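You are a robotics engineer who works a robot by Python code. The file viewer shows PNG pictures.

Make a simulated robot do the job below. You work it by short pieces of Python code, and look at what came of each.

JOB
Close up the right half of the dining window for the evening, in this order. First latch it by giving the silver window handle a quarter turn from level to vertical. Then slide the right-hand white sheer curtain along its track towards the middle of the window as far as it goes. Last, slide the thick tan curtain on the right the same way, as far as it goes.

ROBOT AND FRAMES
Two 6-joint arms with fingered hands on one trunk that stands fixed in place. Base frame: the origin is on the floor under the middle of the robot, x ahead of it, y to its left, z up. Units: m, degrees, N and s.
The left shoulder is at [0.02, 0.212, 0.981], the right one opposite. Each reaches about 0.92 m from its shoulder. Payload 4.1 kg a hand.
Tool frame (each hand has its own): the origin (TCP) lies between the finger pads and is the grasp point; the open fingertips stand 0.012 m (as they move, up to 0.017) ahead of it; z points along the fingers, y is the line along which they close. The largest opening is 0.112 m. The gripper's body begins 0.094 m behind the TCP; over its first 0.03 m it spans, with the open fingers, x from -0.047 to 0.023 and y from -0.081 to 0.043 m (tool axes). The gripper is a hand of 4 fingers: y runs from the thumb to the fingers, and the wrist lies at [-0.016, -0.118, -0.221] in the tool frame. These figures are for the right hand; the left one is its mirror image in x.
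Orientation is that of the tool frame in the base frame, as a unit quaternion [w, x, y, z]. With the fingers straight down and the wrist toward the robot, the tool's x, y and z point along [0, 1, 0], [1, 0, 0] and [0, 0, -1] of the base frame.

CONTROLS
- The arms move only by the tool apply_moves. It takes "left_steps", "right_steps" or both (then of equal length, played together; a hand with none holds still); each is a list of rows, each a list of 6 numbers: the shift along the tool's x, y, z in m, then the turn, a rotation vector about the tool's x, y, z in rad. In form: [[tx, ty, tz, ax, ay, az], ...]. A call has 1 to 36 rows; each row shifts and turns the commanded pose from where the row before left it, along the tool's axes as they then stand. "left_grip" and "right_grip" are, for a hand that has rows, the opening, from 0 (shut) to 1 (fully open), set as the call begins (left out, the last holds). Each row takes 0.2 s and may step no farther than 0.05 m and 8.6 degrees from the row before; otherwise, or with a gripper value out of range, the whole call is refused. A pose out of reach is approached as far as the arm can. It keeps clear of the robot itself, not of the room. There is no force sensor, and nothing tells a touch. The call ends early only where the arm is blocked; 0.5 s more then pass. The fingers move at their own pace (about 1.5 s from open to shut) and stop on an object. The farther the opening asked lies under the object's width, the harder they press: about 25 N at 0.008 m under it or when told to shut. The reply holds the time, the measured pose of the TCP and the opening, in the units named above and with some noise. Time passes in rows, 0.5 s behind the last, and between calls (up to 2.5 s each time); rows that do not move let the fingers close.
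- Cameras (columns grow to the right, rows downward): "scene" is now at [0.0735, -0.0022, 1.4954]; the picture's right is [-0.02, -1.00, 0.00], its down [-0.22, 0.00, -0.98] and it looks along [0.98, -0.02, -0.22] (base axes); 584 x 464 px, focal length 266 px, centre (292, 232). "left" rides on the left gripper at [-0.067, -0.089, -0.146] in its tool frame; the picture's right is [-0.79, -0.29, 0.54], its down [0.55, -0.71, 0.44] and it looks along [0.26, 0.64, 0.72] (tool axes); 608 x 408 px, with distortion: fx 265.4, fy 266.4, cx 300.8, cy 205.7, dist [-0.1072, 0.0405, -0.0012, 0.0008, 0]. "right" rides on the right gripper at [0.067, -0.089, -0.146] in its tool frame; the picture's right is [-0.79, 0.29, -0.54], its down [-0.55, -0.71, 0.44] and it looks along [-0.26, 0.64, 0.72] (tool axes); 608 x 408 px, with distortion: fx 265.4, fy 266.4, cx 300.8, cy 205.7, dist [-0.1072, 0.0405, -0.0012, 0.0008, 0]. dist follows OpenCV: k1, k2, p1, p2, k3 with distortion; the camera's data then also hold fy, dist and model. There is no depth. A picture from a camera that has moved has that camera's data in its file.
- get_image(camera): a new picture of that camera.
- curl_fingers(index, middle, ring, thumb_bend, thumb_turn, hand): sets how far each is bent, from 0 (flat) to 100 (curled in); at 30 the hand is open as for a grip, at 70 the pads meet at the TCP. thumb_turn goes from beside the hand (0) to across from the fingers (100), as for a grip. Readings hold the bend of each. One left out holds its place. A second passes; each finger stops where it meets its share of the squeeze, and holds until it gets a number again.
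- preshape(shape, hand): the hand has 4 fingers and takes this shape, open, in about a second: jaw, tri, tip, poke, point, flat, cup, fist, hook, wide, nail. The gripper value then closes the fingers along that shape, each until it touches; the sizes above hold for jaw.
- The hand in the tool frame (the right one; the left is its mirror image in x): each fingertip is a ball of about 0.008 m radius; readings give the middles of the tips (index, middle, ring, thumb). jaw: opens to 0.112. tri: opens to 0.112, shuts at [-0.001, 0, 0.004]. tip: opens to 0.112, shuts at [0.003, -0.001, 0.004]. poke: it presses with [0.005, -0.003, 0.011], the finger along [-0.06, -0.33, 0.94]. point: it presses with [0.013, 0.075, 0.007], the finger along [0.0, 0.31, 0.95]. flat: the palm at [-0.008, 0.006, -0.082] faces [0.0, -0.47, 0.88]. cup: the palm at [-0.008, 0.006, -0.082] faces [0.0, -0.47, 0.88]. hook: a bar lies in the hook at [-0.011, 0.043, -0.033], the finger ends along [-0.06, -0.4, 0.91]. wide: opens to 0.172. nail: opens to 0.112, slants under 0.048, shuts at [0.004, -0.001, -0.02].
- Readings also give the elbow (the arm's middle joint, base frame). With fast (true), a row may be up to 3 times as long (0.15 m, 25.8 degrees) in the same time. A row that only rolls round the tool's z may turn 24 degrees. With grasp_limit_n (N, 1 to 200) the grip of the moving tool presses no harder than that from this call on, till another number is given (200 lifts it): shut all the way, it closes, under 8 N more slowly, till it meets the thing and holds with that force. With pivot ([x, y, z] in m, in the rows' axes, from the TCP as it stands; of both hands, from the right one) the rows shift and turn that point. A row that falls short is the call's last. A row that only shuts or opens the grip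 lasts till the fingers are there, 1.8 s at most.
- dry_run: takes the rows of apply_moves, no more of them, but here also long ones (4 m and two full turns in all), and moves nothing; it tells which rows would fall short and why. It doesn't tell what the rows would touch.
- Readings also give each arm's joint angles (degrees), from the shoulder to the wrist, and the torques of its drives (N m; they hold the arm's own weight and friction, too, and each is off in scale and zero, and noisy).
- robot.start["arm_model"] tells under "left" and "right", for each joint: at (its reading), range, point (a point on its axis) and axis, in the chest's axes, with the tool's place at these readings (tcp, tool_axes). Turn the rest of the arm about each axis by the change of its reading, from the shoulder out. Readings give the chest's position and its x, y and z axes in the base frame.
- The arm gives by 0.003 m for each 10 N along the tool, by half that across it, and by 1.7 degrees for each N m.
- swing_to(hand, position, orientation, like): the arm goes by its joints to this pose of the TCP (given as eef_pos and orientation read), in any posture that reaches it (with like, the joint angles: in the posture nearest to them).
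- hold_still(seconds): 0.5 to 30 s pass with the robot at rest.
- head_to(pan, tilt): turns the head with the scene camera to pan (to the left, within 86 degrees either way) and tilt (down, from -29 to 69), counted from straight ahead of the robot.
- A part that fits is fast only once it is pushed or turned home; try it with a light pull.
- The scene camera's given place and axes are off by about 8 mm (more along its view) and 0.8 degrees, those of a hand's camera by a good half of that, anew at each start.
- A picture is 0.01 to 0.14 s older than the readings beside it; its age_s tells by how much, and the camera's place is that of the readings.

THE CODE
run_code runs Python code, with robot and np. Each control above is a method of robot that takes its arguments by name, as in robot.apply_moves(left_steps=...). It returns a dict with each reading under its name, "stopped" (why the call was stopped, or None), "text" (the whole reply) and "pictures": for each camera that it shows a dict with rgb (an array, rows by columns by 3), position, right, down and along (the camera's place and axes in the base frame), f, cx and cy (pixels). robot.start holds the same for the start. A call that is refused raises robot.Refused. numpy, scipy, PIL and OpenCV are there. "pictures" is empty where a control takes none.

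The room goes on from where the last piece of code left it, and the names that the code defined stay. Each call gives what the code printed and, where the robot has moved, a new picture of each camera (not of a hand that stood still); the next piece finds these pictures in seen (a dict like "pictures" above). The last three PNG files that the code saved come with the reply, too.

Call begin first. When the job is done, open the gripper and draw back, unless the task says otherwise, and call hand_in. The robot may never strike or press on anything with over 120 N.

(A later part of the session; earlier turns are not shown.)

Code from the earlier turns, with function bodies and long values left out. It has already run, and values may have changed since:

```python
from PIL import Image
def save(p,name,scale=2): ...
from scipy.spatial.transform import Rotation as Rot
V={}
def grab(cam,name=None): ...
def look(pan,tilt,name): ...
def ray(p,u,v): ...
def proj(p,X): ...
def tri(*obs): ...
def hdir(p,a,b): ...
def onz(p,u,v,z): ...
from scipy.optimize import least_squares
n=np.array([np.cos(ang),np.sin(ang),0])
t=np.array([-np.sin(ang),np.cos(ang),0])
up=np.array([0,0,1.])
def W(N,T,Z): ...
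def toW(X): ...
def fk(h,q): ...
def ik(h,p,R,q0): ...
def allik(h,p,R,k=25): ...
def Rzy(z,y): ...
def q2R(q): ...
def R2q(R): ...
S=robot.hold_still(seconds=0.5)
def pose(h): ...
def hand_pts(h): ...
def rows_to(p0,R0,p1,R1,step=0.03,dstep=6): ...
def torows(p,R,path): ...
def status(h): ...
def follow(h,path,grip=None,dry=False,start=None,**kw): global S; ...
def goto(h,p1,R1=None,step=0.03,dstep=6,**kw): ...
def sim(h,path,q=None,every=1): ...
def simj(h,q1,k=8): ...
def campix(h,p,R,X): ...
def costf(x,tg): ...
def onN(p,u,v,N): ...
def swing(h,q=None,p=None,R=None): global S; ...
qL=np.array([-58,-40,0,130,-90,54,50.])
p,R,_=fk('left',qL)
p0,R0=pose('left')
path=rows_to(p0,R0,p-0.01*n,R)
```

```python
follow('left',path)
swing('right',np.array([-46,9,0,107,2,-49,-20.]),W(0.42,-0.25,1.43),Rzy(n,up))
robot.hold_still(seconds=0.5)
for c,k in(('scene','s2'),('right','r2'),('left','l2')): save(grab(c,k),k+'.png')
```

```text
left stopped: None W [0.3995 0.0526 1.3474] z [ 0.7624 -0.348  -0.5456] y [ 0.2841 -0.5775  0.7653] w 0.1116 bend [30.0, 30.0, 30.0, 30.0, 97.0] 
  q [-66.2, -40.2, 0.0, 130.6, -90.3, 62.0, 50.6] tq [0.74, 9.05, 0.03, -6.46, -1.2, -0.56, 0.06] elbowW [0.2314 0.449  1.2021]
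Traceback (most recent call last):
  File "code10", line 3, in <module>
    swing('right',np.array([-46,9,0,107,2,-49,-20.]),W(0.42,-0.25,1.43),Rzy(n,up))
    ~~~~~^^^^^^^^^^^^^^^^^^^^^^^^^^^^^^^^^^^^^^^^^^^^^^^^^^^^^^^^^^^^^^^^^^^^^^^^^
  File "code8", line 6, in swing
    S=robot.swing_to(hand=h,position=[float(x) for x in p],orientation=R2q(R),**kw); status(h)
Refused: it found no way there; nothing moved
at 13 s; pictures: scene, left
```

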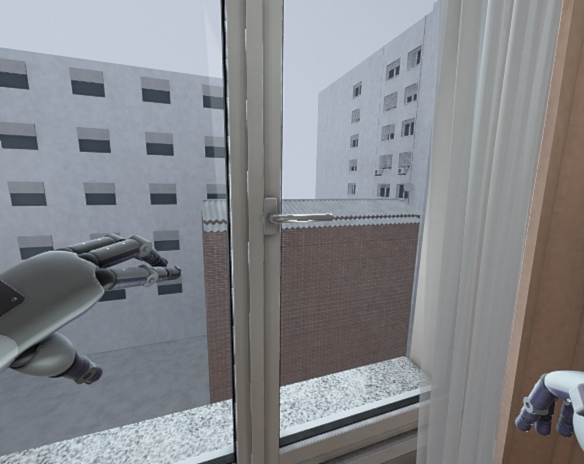

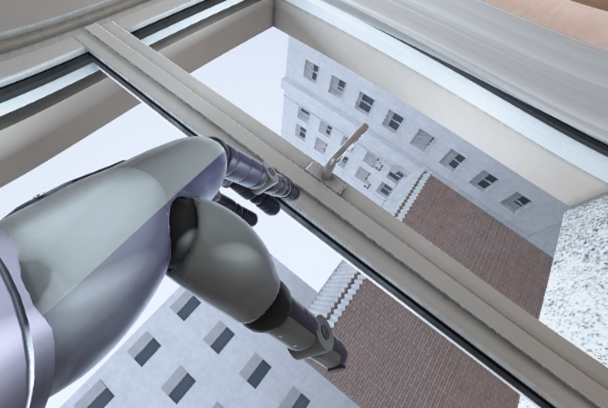

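```python
V['l2']=seen['left']; V['s2']=seen['scene']
q1=np.array([-46,9,0,107,2,-49,-20.]); q0=np.array(S['right_joint angles'])
path=[fk('right',q0+(q1-q0)*s)[:2] for s in np.linspace(0,1,25)[1:]]
follow('right',path,dry=True)
path2=rows_to(*pose('right'),W(0.42,-0.25,1.43),Rzy(n,up))
follow('right',path2,dry=True); sim('right',path2)
```

```text
every row is in reach
right fingertips at the last pose, as now bent (base frame): [[0.485, 0.055, 1.486], [0.499, 0.036, 1.487], [0.509, 0.015, 1.487], [0.489, 0.042, 1.359]]
right hand would fall short: row 11, 12, 13, 14, 15, 16 (row 11: joint 4 at its end (1 is at the shoulder); short by 0.01 m and 4.0 degrees; another posture of the arm reaches the last pose)
right fingertips at the last pose, as now bent (base frame): [[0.484, 0.048, 1.493], [0.497, 0.029, 1.494], [0.507, 0.008, 1.494], [0.489, 0.037, 1.366]]
0 [-39.  -8.   0. 108. -43.  59.  45.] e0.000 elb [-0.19 -0.29  1.33] w5 [ 0.09 -0.33  1.41] w6 [ 0.13 -0.36  1.35]
1 [-41.  -9.   0. 110. -47.  55.  49.] e0.000 elb [-0.2  -0.29  1.33] w5 [ 0.08 -0.32  1.41] w6 [ 0.13 -0.35  1.36]
2 [-42. -10.   0. 112. -51.  50.  53.] e0.000 elb [-0.21 -0.29  1.32] w5 [ 0.07 -0.31  1.41] w6 [ 0.12 -0.34  1.36]
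3 [-43. -11.   0. 115. -57.  44.  58.] e0.000 elb [-0.21 -0.29  1.32] w5 [ 0.07 -0.3   1.4 ] w6 [ 0.13 -0.33  1.37]
4 [-43. -12.   0. 117. -64.  39.  64.] e0.000 elb [-0.22 -0.29  1.32] w5 [ 0.07 -0.29  1.4 ] w6 [ 0.13 -0.32  1.37]
5 [-42. -12.   0. 119. -74.  33.  72.] e0.000 elb [-0.22 -0.29  1.32] w5 [ 0.07 -0.29  1.39] w6 [ 0.13 -0.31  1.37]
6 [-39. -12.   0. 122. -87.  27.  83.] e0.000 elb [-0.22 -0.29  1.32] w5 [ 0.07 -0.28  1.38] w6 [ 0.13 -0.3   1.37]
7 [ -35.  -12.    0.  123. -107.   20.  101.] e0.000 elb [-0.22 -0.29  1.32] w5 [ 0.07 -0.28  1.38] w6 [ 0.14 -0.3   1.37]
8 [ -29.  -11.    0.  121. -135.   15.  126.] e0.000 elb [-0.21 -0.29  1.33] w5 [ 0.08 -0.27  1.37] w6 [ 0.15 -0.29  1.36]
9 [ -26.   -9.    0.  117. -162.   14.  151.] e0.000 elb [-0.2  -0.29  1.33] w5 [ 0.09 -0.27  1.36] w6 [ 0.16 -0.29  1.36]
10 [ -29.   -7.    0.  116. -164.   20.  153.] e0.011 elb [-0.19 -0.29  1.33] w5 [ 0.1  -0.26  1.36] w6 [ 0.17 -0.27  1.37]
11 [ -32.   -4.    0.  115. -164.   26.  153.] e0.024 elb [-0.17 -0.29  1.33] w5 [ 0.12 -0.24  1.36] w6 [ 0.18 -0.26  1.37]
12 [ -35.   -1.    0.  114. -164.   32.  152.] e0.038 elb [-0.15 -0.29  1.34] w5 [ 0.13 -0.23  1.36] w6 [ 0.2  -0.24  1.38]
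13 [ -37.    1.    0.  112. -164.   37.  152.] e0.052 elb [-0.13 -0.29  1.34] w5 [ 0.15 -0.21  1.36] w6 [ 0.21 -0.23  1.38]
14 [ -39.    5.    0.  109. -164.   42.  152.] e0.067 elb [-0.11 -0.29  1.34] w5 [ 0.17 -0.2   1.36] w6 [ 0.23 -0.21  1.39]
15 [ -41.    8.    0.  106. -164.   47.  151.] e0.083 elb [-0.09 -0.28  1.34] w5 [ 0.18 -0.18  1.36] w6 [ 0.24 -0.2   1.39]
at 13 s; pictures: scene
```

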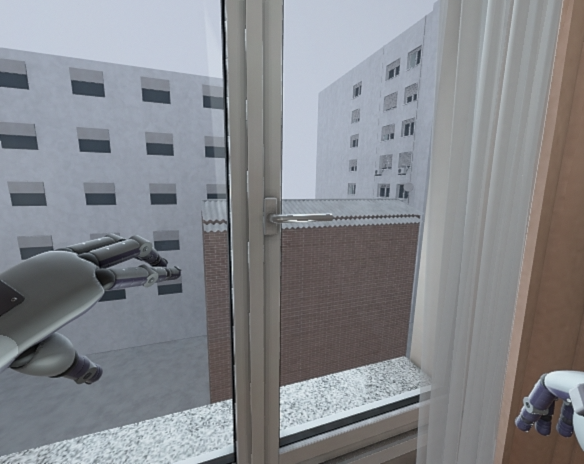

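```python
follow('right',path)
robot.hold_still(seconds=0.5)
for c,k in(('scene','s3'),('right','r3'),('left','l3')): save(grab(c,k),k+'.png')
```

```text
right stopped: None W [ 0.4239 -0.2458  1.4222] z [ 0.9998  0.0092 -0.0183] y [0.0182 0.0048 0.9998] w 0.1117 bend [30.0, 30.0, 30.0, 30.0, 97.0] 
  q [-45.8, 9.1, 0.0, 106.9, 1.6, -48.9, -19.4] tq [-2.42, -8.01, -0.47, -5.36, -1.22, -0.83, 0.08] elbowW [-0.0865 -0.2751  1.3436]
at 18 s; pictures: scene, right, s3.png, r3.png, l3.png
```

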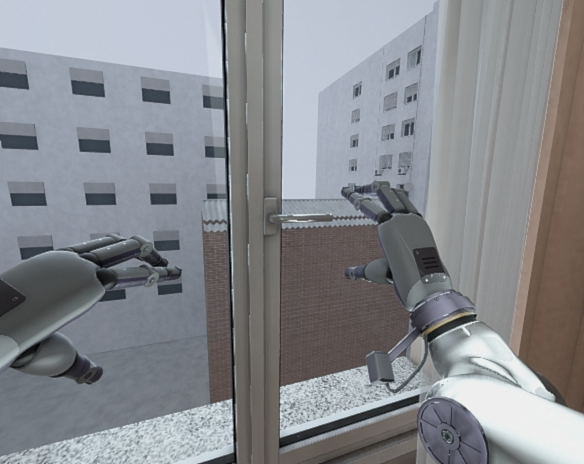

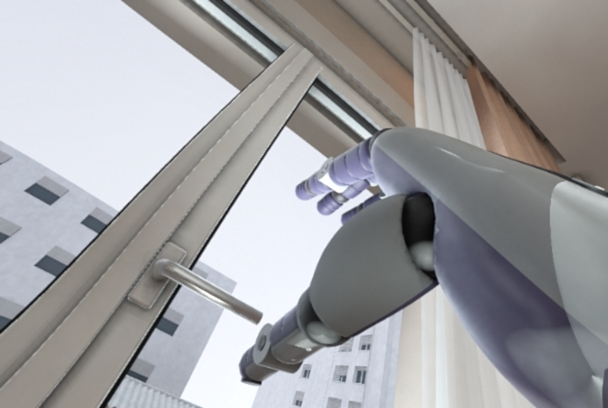

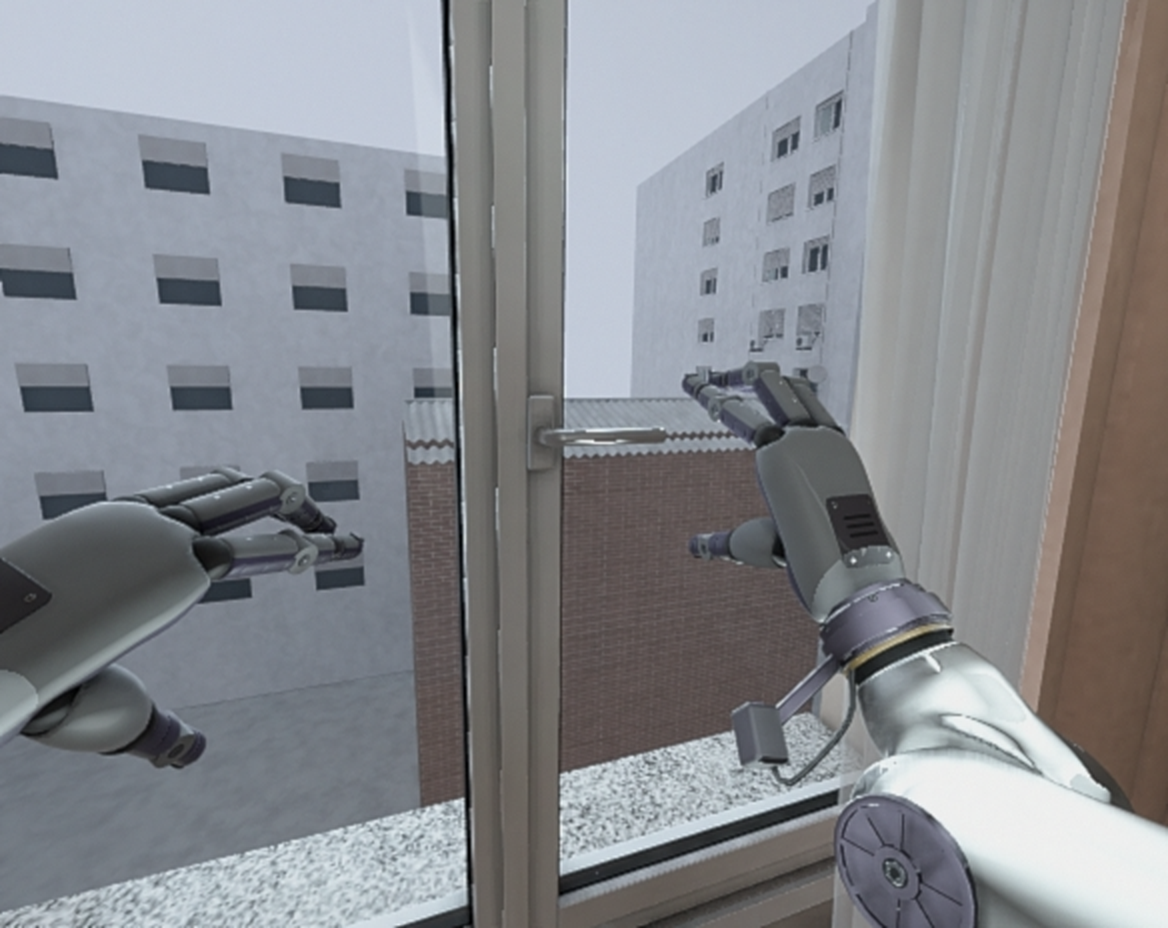

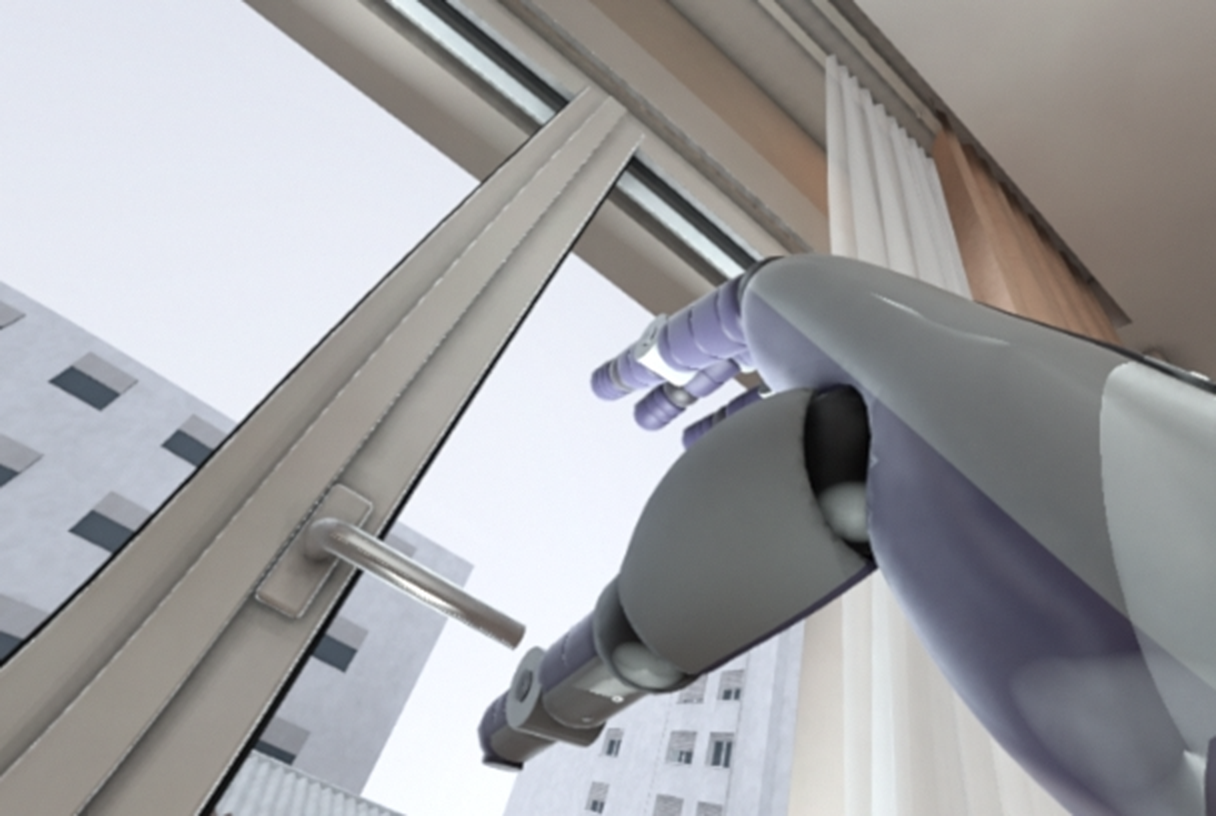

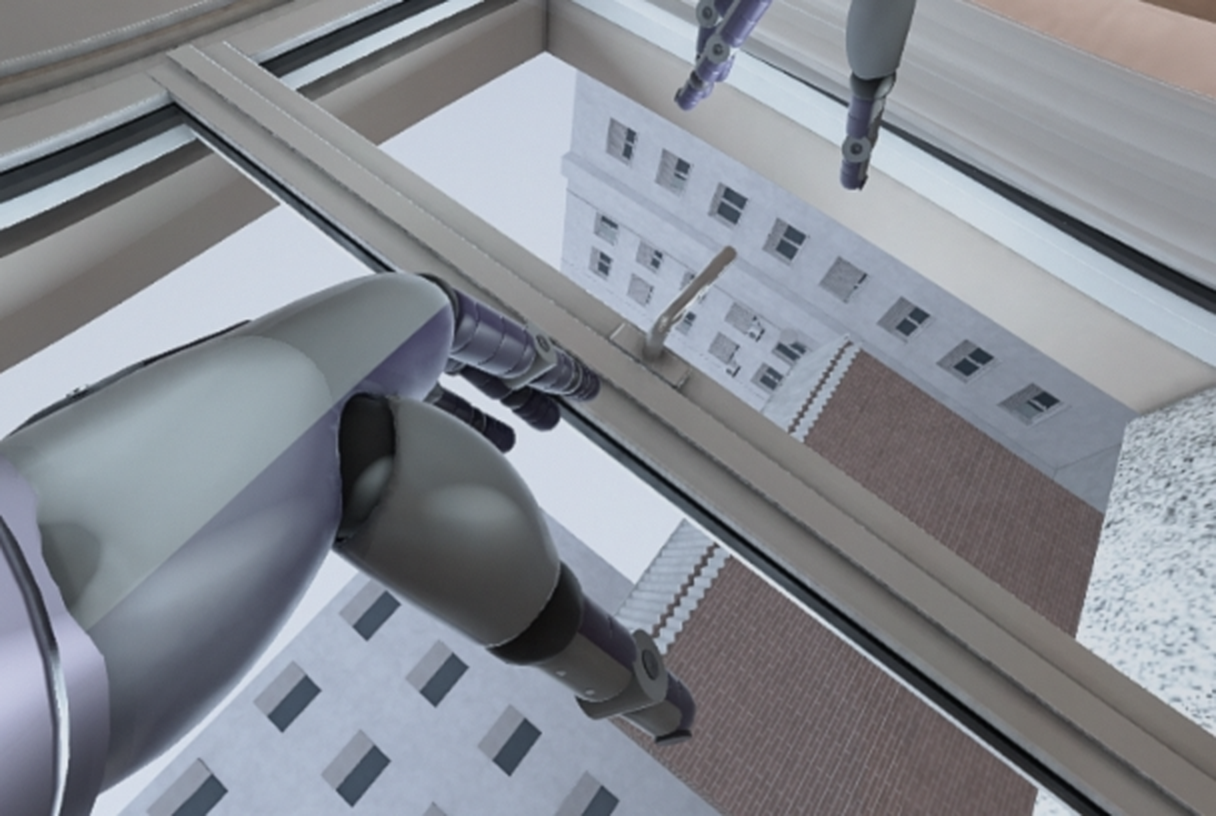

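```python
from PIL import ImageDraw
def crop(k,x0,y0,x1,y1,name,s=8,marks=(),grid=10):
    p=V[k] if isinstance(k,str) else k
    im=Image.fromarray(np.asarray(p['rgb']).astype(np.uint8)).crop((x0,y0,x1,y1)).resize(((x1-x0)*s,(y1-y0)*s),Image.BICUBIC)
    d=ImageDraw.Draw(im)
    for x in range(-(-x0//grid)*grid,x1,grid): d.line([((x-x0)*s,0),((x-x0)*s,8)],fill='red');d.text(((x-x0)*s+2,8),str(x),fill='red')
    for y in range(-(-y0//grid)*grid,y1,grid): d.line([(0,(y-y0)*s),(8,(y-y0)*s)],fill='red');d.text((10,(y-y0)*s),str(y),fill='red')
    for X in marks:
        u,v=proj(p,X);u=(u-x0)*s;v=(v-y0)*s;d.ellipse([u-3,v-3,u+3,v+3],outline='lime')
    im.save(name)
crop('s3',250,180,350,250,'c1.png',10);crop('r3',120,230,280,340,'c2.png',7);crop('l3',290,110,390,210,'c3.png',9)
```

```text
at 18 s; pictures: c1.png, c2.png, c3.png
```

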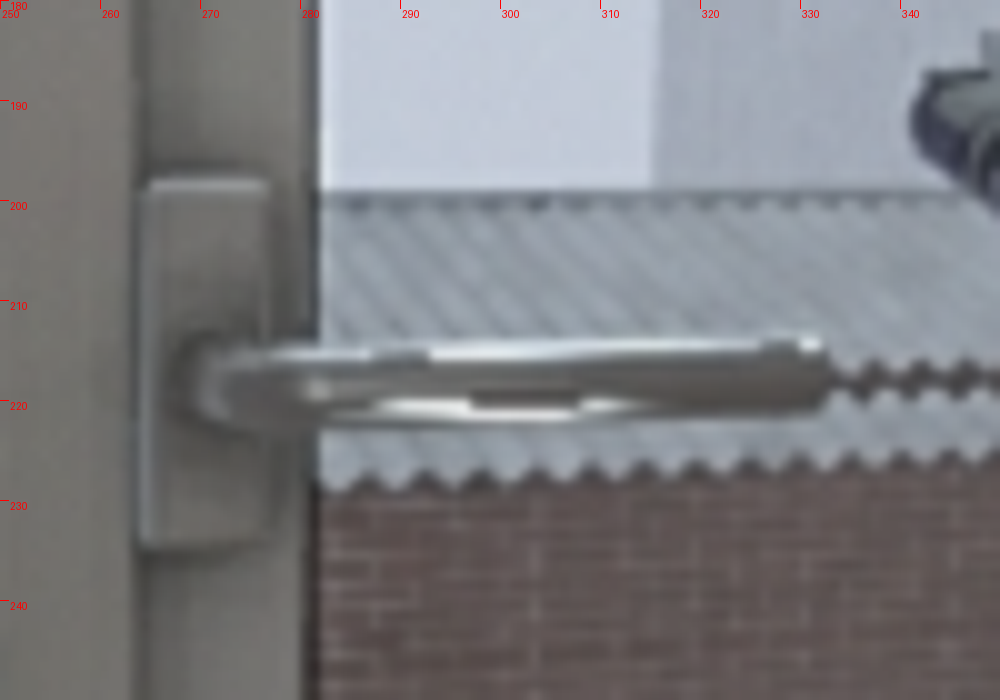

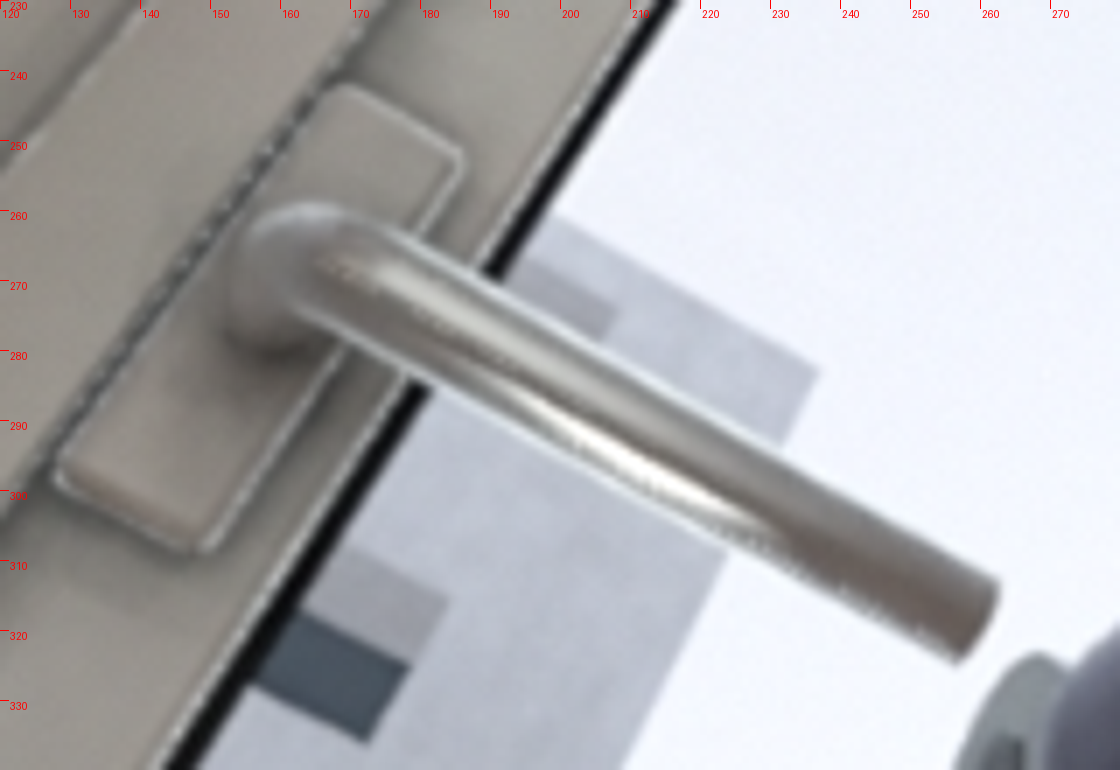

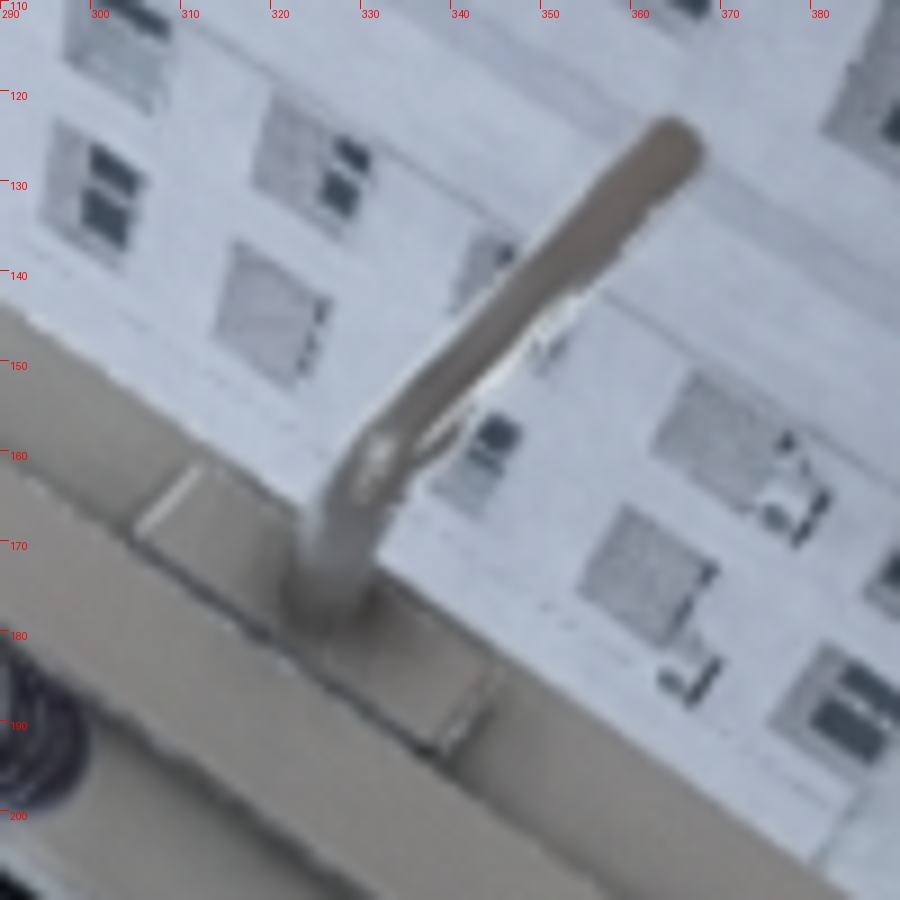

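```python
pts={'tip':[('s3',332.3,217.3),('r3',259.5,318.5),('l3',365.5,125.5)],
'TL':[('s3',264.3,198),('r3',167.5,241),('l3',304.8,169.3)],
'TR':[('s3',277,198),('r3',187,252),('l3',312.5,161)],
'BL':[('s3',264,234.7),('r3',127.5,297),('l3',338.5,193.5)],
'BR':[('s3',277.3,234),('r3',150.5,307.5),('l3',346,184.5)],
'neck':[('s3',270.5,217.7),('r3',159.5,272.5),('l3',326.5,177)],
'thumb':[('s3',349,273),('l3',426.5,88.5),('r3',250,370)]}
for k,o in pts.items():
    X,e=tri(*o); print(k,toW(X),e, toW(tri(*o[1:])[0]))
p,R=pose('right'); print(toW(p+R@np.array(S['right_fingertips'][3])), proj(V['s3'],p+R@np.array(S['right_fingertips'][3])),proj(V['l3'],p+R@np.array(S['right_fingertips'][3])),proj(V['r3'],p+R@np.array(S['right_fingertips'][3])))
print(proj(V['s3'],p+R@np.array(S['right_fingertips'][0])),proj(V['l3'],p+R@np.array(S['right_fingertips'][0])),proj(V['r3'],p+R@np.array(S['right_fingertips'][0])))
# sheer and tan tops
print('sheer top',toW(tri(('r3',415,29),('up',310,51))[0]),tri(('r3',415,29),('up',310,51))[1])
print('tan top',toW(tri(('r3',470,60),('up',367,82))[0]),tri(('r3',470,60),('up',367,82))[1])
```

```text
tip [ 0.5906 -0.298   1.4251] [array([-1.6,  1.7]), array([ 4.7, -0.6]), array([-1. ,  0.4])] [ 0.5813 -0.2896  1.4206]
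TL [ 0.6292 -0.1562  1.4647] [array([-1.1,  3.3]), array([ 4.8, -0. ]), array([-2.4, -0.2])] [ 0.6189 -0.1523  1.4578]
TR [ 0.6312 -0.1842  1.4655] [array([-1.5,  2.6]), array([4.3, 0.2]), array([-1.8, -0.4])] [ 0.6222 -0.1795  1.4596]
BL [ 0.6276 -0.1556  1.3861] [array([-0.2,  2.9]), array([ 4.5, -1.3]), array([-2.2,  0.2])] [ 0.6193 -0.1531  1.382 ]
BR [ 0.6286 -0.1836  1.3866] [array([-1.3,  2.4]), array([ 4.4, -0.1]), array([-1.7, -0.5])] [ 0.621  -0.1796  1.383 ]
neck [ 0.6263 -0.1693  1.4237] [array([-0.7,  2.5]), array([3.3, 0.4]), array([-2.3, -0.5])] [ 0.6183 -0.1661  1.4192]
thumb [ 0.4306 -0.2447  1.3566] [array([-1.6,  1.1]), array([1.5, 1.5]), array([ 8.4, -6.7])] [ 0.4277 -0.2404  1.3553]
[ 0.4241 -0.2462  1.3582] [350.3623 274.2497] [429.9394  84.8552] [266.6988 361.6361]
[345.017  194.2583] [344.9984  44.5687] [310.1623 190.7253]
sheer top [ 0.4966 -0.4338  2.7544] [array([1.1, 0.1]), array([-1.1,  0. ])]
tan top [ 0.4175 -0.6778  2.663 ] [array([0.6, 0. ]), array([-0.6,  0. ])]
at 18 s; pictures: none, as the robot has not moved
```

```python
AX=np.array([-0.167,1.42])
def hpose(a,N,r=0.085,AX=AX):
    Rr=Rot.from_rotvec(n*np.radians(a)).as_matrix()
    return W(N,AX[0],AX[1])+Rr@(-t*r), Rr@Rzy(n,up)
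print(toW(hpose(90,.48)[0]))
path=[hpose(a,.48) for a in range(0,95,5)]
sim('right',path,every=3)
goto('right',*hpose(0,.48))
ST={}
def shots(k):
    global S
    S=robot.hold_still(seconds=0.5); ST[k]=S
    for c in('scene','right','left'): grab(c,c[0]+k)
shots('4')
follow('right',[hpose(a,.48) for a in range(5,50,5)]); shots('5')
follow('right',[hpose(a,.48) for a in range(50,95,5)]); shots('6')
for k in '456':
    u,v=proj(V['r'+k],W(.6,-.2,1.42)); crop('r'+k,int(u)-90,int(v)-80,int(u)+90,int(v)+80,'c%s.png'%k,6)
```

```text
[ 0.48  -0.167  1.335]
0 [-43.  18.   0.  98.  -1. -50. -17.] e0.000 elb [-0.03 -0.26  1.34] w5 [ 0.26 -0.27  1.3 ] w6 [ 0.31 -0.27  1.34]
3 [-47.  19.   0. 100.  14. -56. -15.] e0.000 elb [-0.02 -0.25  1.34] w5 [ 0.26 -0.23  1.28] w6 [ 0.31 -0.25  1.32]
6 [-51.  21.   0.  99.  28. -60. -12.] e0.000 elb [-0.01 -0.24  1.34] w5 [ 0.26 -0.2   1.27] w6 [ 0.31 -0.22  1.3 ]
9 [-55.  23.   0.  97.  41. -63.  -8.] e0.000 elb [-0.01 -0.22  1.34] w5 [ 0.26 -0.16  1.26] w6 [ 0.31 -0.18  1.29]
12 [-58.  25.   0.  92.  55. -65.  -5.] e0.000 elb [-0.   -0.21  1.34] w5 [ 0.26 -0.12  1.27] w6 [ 0.31 -0.15  1.29]
15 [-61.  27.   0.  86.  69. -66.  -3.] e0.000 elb [ 0.01 -0.19  1.34] w5 [ 0.26 -0.08  1.29] w6 [ 0.31 -0.12  1.3 ]
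18 [-63.  28.   0.  78.  82. -66.  -2.] e0.000 elb [ 0.01 -0.18  1.34] w5 [ 0.26 -0.05  1.32] w6 [ 0.31 -0.09  1.32]
right stopped: None W [ 0.4795 -0.2523  1.4202] z [ 1.     -0.0015 -0.0025] y [0.0025 0.0013 1.    ] w 0.1117 bend [30.0, 30.0, 30.0, 30.0, 97.0] 
  q [-43.6, 17.8, 0.0, 98.0, -0.6, -49.8, -17.4] tq [-3.88, -12.92, -0.25, -5.15, -1.12, -0.91, 0.11] elbowW [-0.0285 -0.2631  1.3376]
right stopped: None W [ 0.4813 -0.2259  1.3603] z [1.     0.0045 0.0034] y [ 0.0008 -0.7074  0.7068] w 0.1117 bend [30.0, 30.0, 30.0, 30.0, 97.0] 
  q [-54.8, 23.0, 0.0, 96.4, 41.1, -63.1, -7.9] tq [-2.74, -13.11, -0.38, -4.63, -1.82, -0.46, 0.02] elbowW [-0.0052 -0.2216  1.3411]
right stopped: None W [ 0.4785 -0.1687  1.3356] z [ 1.     -0.0018  0.0003] y [-0.0018 -1.     -0.0058] w 0.1117 bend [30.0, 30.0, 30.0, 30.0, 97.0] 
  q [-63.2, 28.1, 0.0, 78.0, 82.2, -66.5, -1.9] tq [-2.95, -14.68, -0.4, -4.86, -1.38, 0.04, -0.05] elbowW [ 0.0107 -0.1833  1.3377]
at 25 s; pictures: scene, right, c4.png, c5.png, c6.png
```

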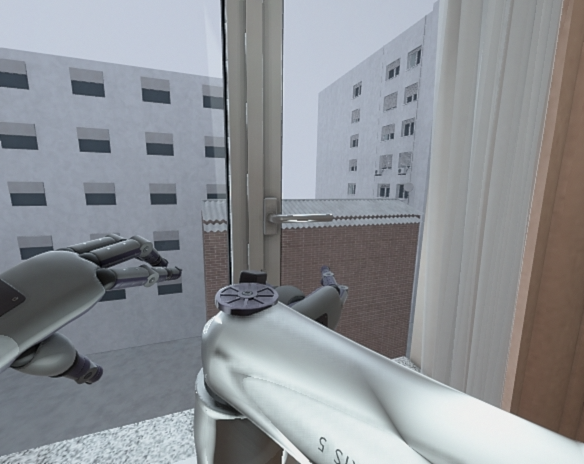

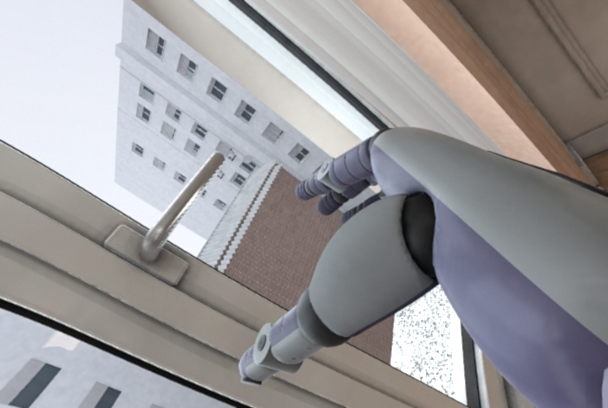

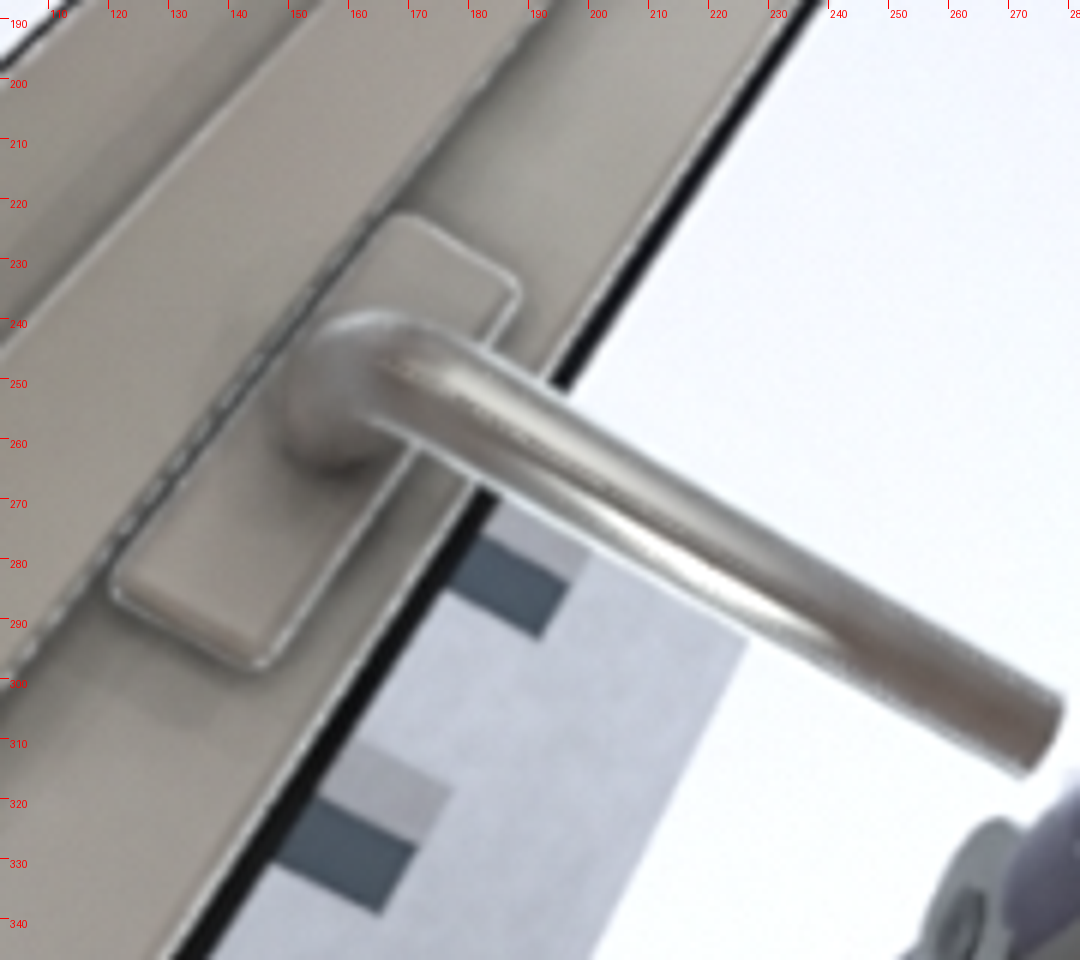

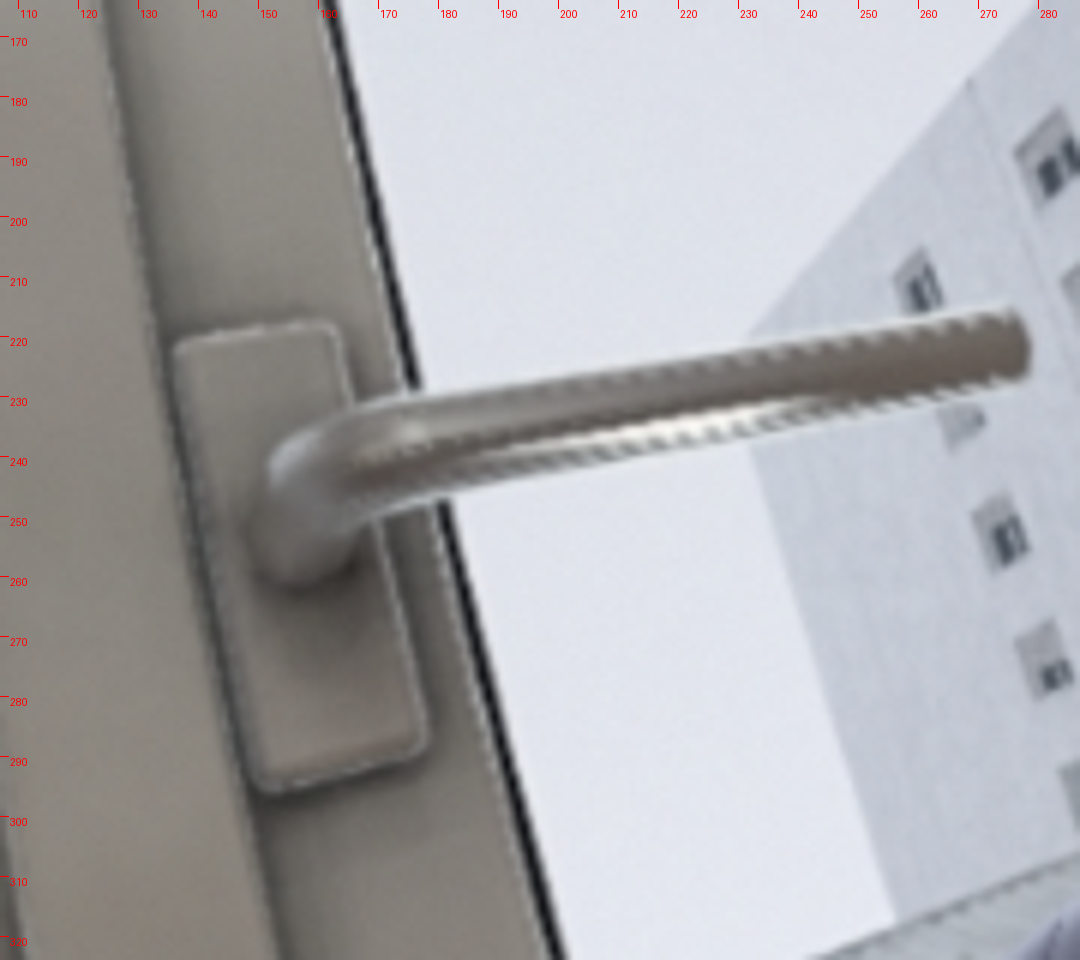

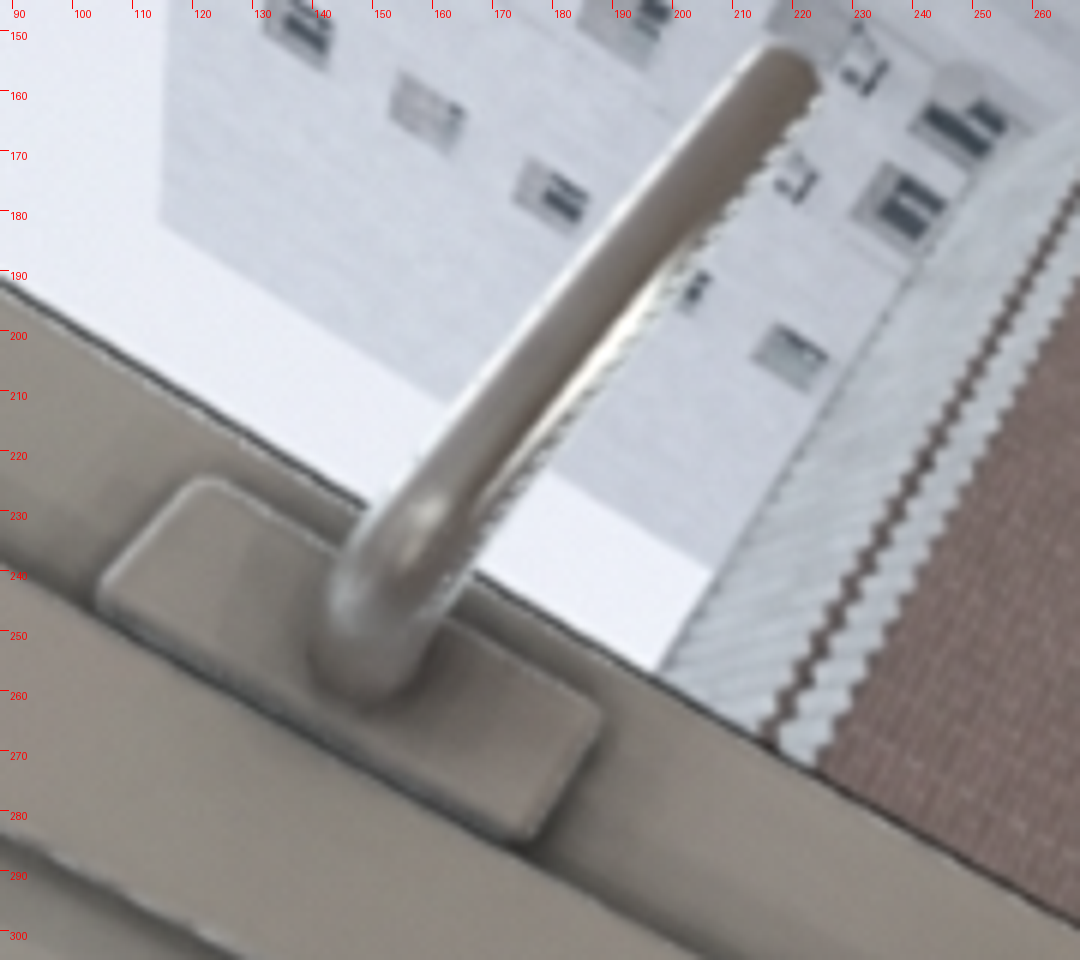

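```python
obs={k:list(v) for k,v in pts.items() if k!='thumb'}
obs['tip']+=[('r4',275.5,309),('r5',277,222),('r6',220,156.5)]
obs['TL']+=[('r4',168,220.5),('r5',135,221),('r6',103,245)]
obs['TR']+=[('r4',190.5,235),('r5',163,216.5),('r6',121.5,223)]
obs['BL']+=[('r4',119.5,283.5),('r5',149.5,295),('r6',175,286)]
obs['BR']+=[('r4',147.5,297.5),('r5',179,287.5),('r6',189.5,264)]
obs['neck']+=[('r4',157,256),('r5',157.5,252.5),('r6',149,253)]
obs['bld']=[('r3',237,283),('r4',227,293.5),('r6',114,181),('s3',318.5,92.5),('l3',282,78)][:4]
obs['glass']=[('s0',206,439),('r0',71,103),('l0',365,215)]
obs['sheerfoot']=[('r0',180,277),('l0',500,231)]
def corr(p,d):
    A=np.c_[p['right'],p['down'],p['along']]; q=dict(p); q['position']=p['position']+A@d[:3]
    A=A@Rot.from_rotvec(d[3:]).as_matrix(); q['right'],q['down'],q['along']=A.T; return q
names=list(obs); X0=[tri(*obs[k])[0] if k!='bld' else ray(V['s3'],318.5,92.5)[0]+20*ray(V['s3'],318.5,92.5)[1] for k in names]
p,R=pose('right')
def res(x):
    D={'s':x[:6],'r':x[6:12],'l':x[12:18]}; X=x[18:].reshape(-1,3); r=[]
    for k,Xi in zip(names,X):
        for v,u,w in obs[k]: r+=list((proj(corr(V[v],D[v[0]]),Xi)-[u-.5,w-.5])/(1.5 if k in('glass','sheerfoot') else 0.8))
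    r+=list(D['s']/[.005,.005,.008,.01,.01,.01])+list(D['r']/[.003,.003,.005,.006,.006,.006])+list(D['l']/[.003,.003,.005,.006,.006,.006])
    r+=[(np.linalg.norm(X[names.index('bld')])-20)/10]
    return np.array(r)
s=least_squares(res,np.r_[np.zeros(18),np.ravel(X0)],x_scale='jac')
D={'s':s.x[:6],'r':s.x[6:12],'l':s.x[12:18]};print(D, np.sqrt(np.mean(s.fun**2)))
cov=np.linalg.inv(s.jac.T@s.jac); sd=np.sqrt(np.diag(cov))[18:].reshape(-1,3)
for k,Xi,e in zip(names,s.x[18:].reshape(-1,3),sd): print(k,toW(Xi),e)
```

```text
{'s': array([ 0.0395, -0.0427,  0.0205, -0.0772, -0.0754, -0.0655]), 'r': array([-0.012 , -0.0255,  0.0129, -0.0788,  0.0236, -0.0733]), 'l': array([-0.0085, -0.002 , -0.0074, -0.0213,  0.0066,  0.0067])} 3.7055578037524337
tip [ 0.6028 -0.3011  1.428 ] [0.0051 0.0016 0.0008]
TL [ 0.6455 -0.1576  1.4637] [0.0041 0.0028 0.0008]
TR [ 0.6481 -0.1864  1.4651] [0.0045 0.0026 0.0009]
BL [ 0.6434 -0.158   1.3844] [0.0041 0.0028 0.0006]
BR [ 0.6442 -0.1865  1.3849] [0.0044 0.0026 0.0006]
neck [ 0.6404 -0.1718  1.424 ] [0.0042 0.0027 0.0005]
bld [ 8.2983 -2.8338  3.4789] [2.0701 0.6096 0.523 ]
glass [ 0.671  -0.2058  0.7018] [0.0078 0.0058 0.0136]
sheerfoot [ 0.4578 -0.7577 -0.6861] [0.0319 0.0244 0.1326]
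at 25 s; pictures: none, as the robot has not moved
```

```python
obs['bld']=[('r6',114,181),('s3',318.5,92.5),('r5',231,220)]
s=least_squares(res,np.r_[np.zeros(18),np.ravel(X0)],x_scale='jac')
D={'s':s.x[:6],'r':s.x[6:12],'l':s.x[12:18]};print(D, np.sqrt(np.mean(s.fun**2)))
cov=np.linalg.inv(s.jac.T@s.jac); sd=np.sqrt(np.diag(cov))[18:].reshape(-1,3)
for k,Xi,e in zip(names,s.x[18:].reshape(-1,3),sd): print(k,toW(Xi),e)
print(s.fun.round(1))
```

```text
{'s': array([-0.0005,  0.0051,  0.0044, -0.0031, -0.0007, -0.013 ]), 'r': array([ 0.005 ,  0.0022,  0.0056, -0.0018, -0.0048, -0.0011]), 'l': array([-0.0017,  0.0011, -0.0026, -0.0021, -0.0016,  0.0054])} 0.7126942506596738
tip [ 0.5897 -0.2973  1.423 ] [0.0045 0.0015 0.0009]
TL [ 0.631  -0.1565  1.4633] [0.0037 0.0026 0.0008]
TR [ 0.6337 -0.185   1.4647] [0.004  0.0024 0.0009]
BL [ 0.6324 -0.1566  1.3847] [0.0037 0.0026 0.0006]
BR [ 0.633  -0.1847  1.3851] [0.0039 0.0024 0.0006]
neck [ 0.6277 -0.1705  1.4234] [0.0038 0.0024 0.0005]
bld [17.9227 -8.2743  7.6825] [7.6538 1.3685 2.5023]
glass [ 0.6367 -0.2005  0.8127] [0.0061 0.0045 0.0096]
sheerfoot [ 0.4486 -0.5462  0.0199] [0.0147 0.0088 0.0516]
[-0.5  0.5  0.8  0.8  1.2  0.2  0.4 -0.7 -0.7 -0.5 -0.3  0.8 -0.1  0.6
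  0.3 -0.  -0.4  0.3  0.  -0.5  0.3  0.4 -0.1 -0.  -0.2 -0.4  0.7  0.5
  0.1 -0.1  0.  -1.5  0.2  1.2  0.1  0.1  0.4  0.1 -1.   0.2 -0.3  1.
  0.3 -1.1  1.   0.8 -0.4 -0.7 -0.8 -0.1 -0.9  1.8  0.1  0.1 -0.6 -0.8
  0.6 -0.1 -1.2 -1.7  0.7 -0.7 -0.6  0.4 -0.5 -1.2  1.2 -0.9 -0.1  1.4
  0.1  0.7  1.  -1.3 -0.  -0.2 -1.7  0.6  0.8  0.3 -0.4  0.2 -0.8 -0.3
  0.2 -0.4  0.2  0.4 -0.1  1.   0.6 -0.3 -0.1 -1.3  1.7  0.7  1.1 -0.3
 -0.8 -0.2 -0.6  0.4 -0.5 -0.3 -0.3  0.9  0.1]
at 25 s; pictures: none, as the robot has not moved
```

```python
AX=np.array([-0.1705,1.4235])
def hp(a,N): return hpose(a,N,0.08,AX)
follow('right',[hp(a,.48) for a in range(85,-5,-5)],grip=0.6)
goto('right',*hp(0,.59),step=0.012)
shots('7')
crop('s7',230,150,390,290,'c1.png',6);crop('l7',280,60,440,220,'c2.png',6); save(V['r7'],'c3.png')
```

```text
right stopped: None W [ 0.4812 -0.2509  1.4236] z [ 1.     -0.0078 -0.0037] y [0.0037 0.0051 1.    ] w 0.0666 bend [46.0, 46.0, 46.0, 47.0, 100.0] 
  q [-44.0, 18.0, 0.0, 97.1, 0.0, -49.0, -18.2] tq [-3.23, -12.06, -0.2, -4.78, -1.14, -0.87, 0.12] elbowW [-0.0272 -0.2646  1.3382]
right stopped: None W [ 0.5878 -0.2481  1.4231] z [1.     0.0023 0.0025] y [-0.0025 -0.0013  1.    ] w 0.0666 bend [46.0, 46.0, 46.0, 47.0, 100.0] 
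  q [-41.7, 35.5, 0.0, 72.4, -3.9, -42.2, -13.7] tq [-4.65, -18.43, -0.3, -5.32, -1.17, -0.79, 0.04] elbowW [ 0.081  -0.2431  1.2981]
at 32 s; pictures: scene, right, c1.png, c2.png, c3.png
```

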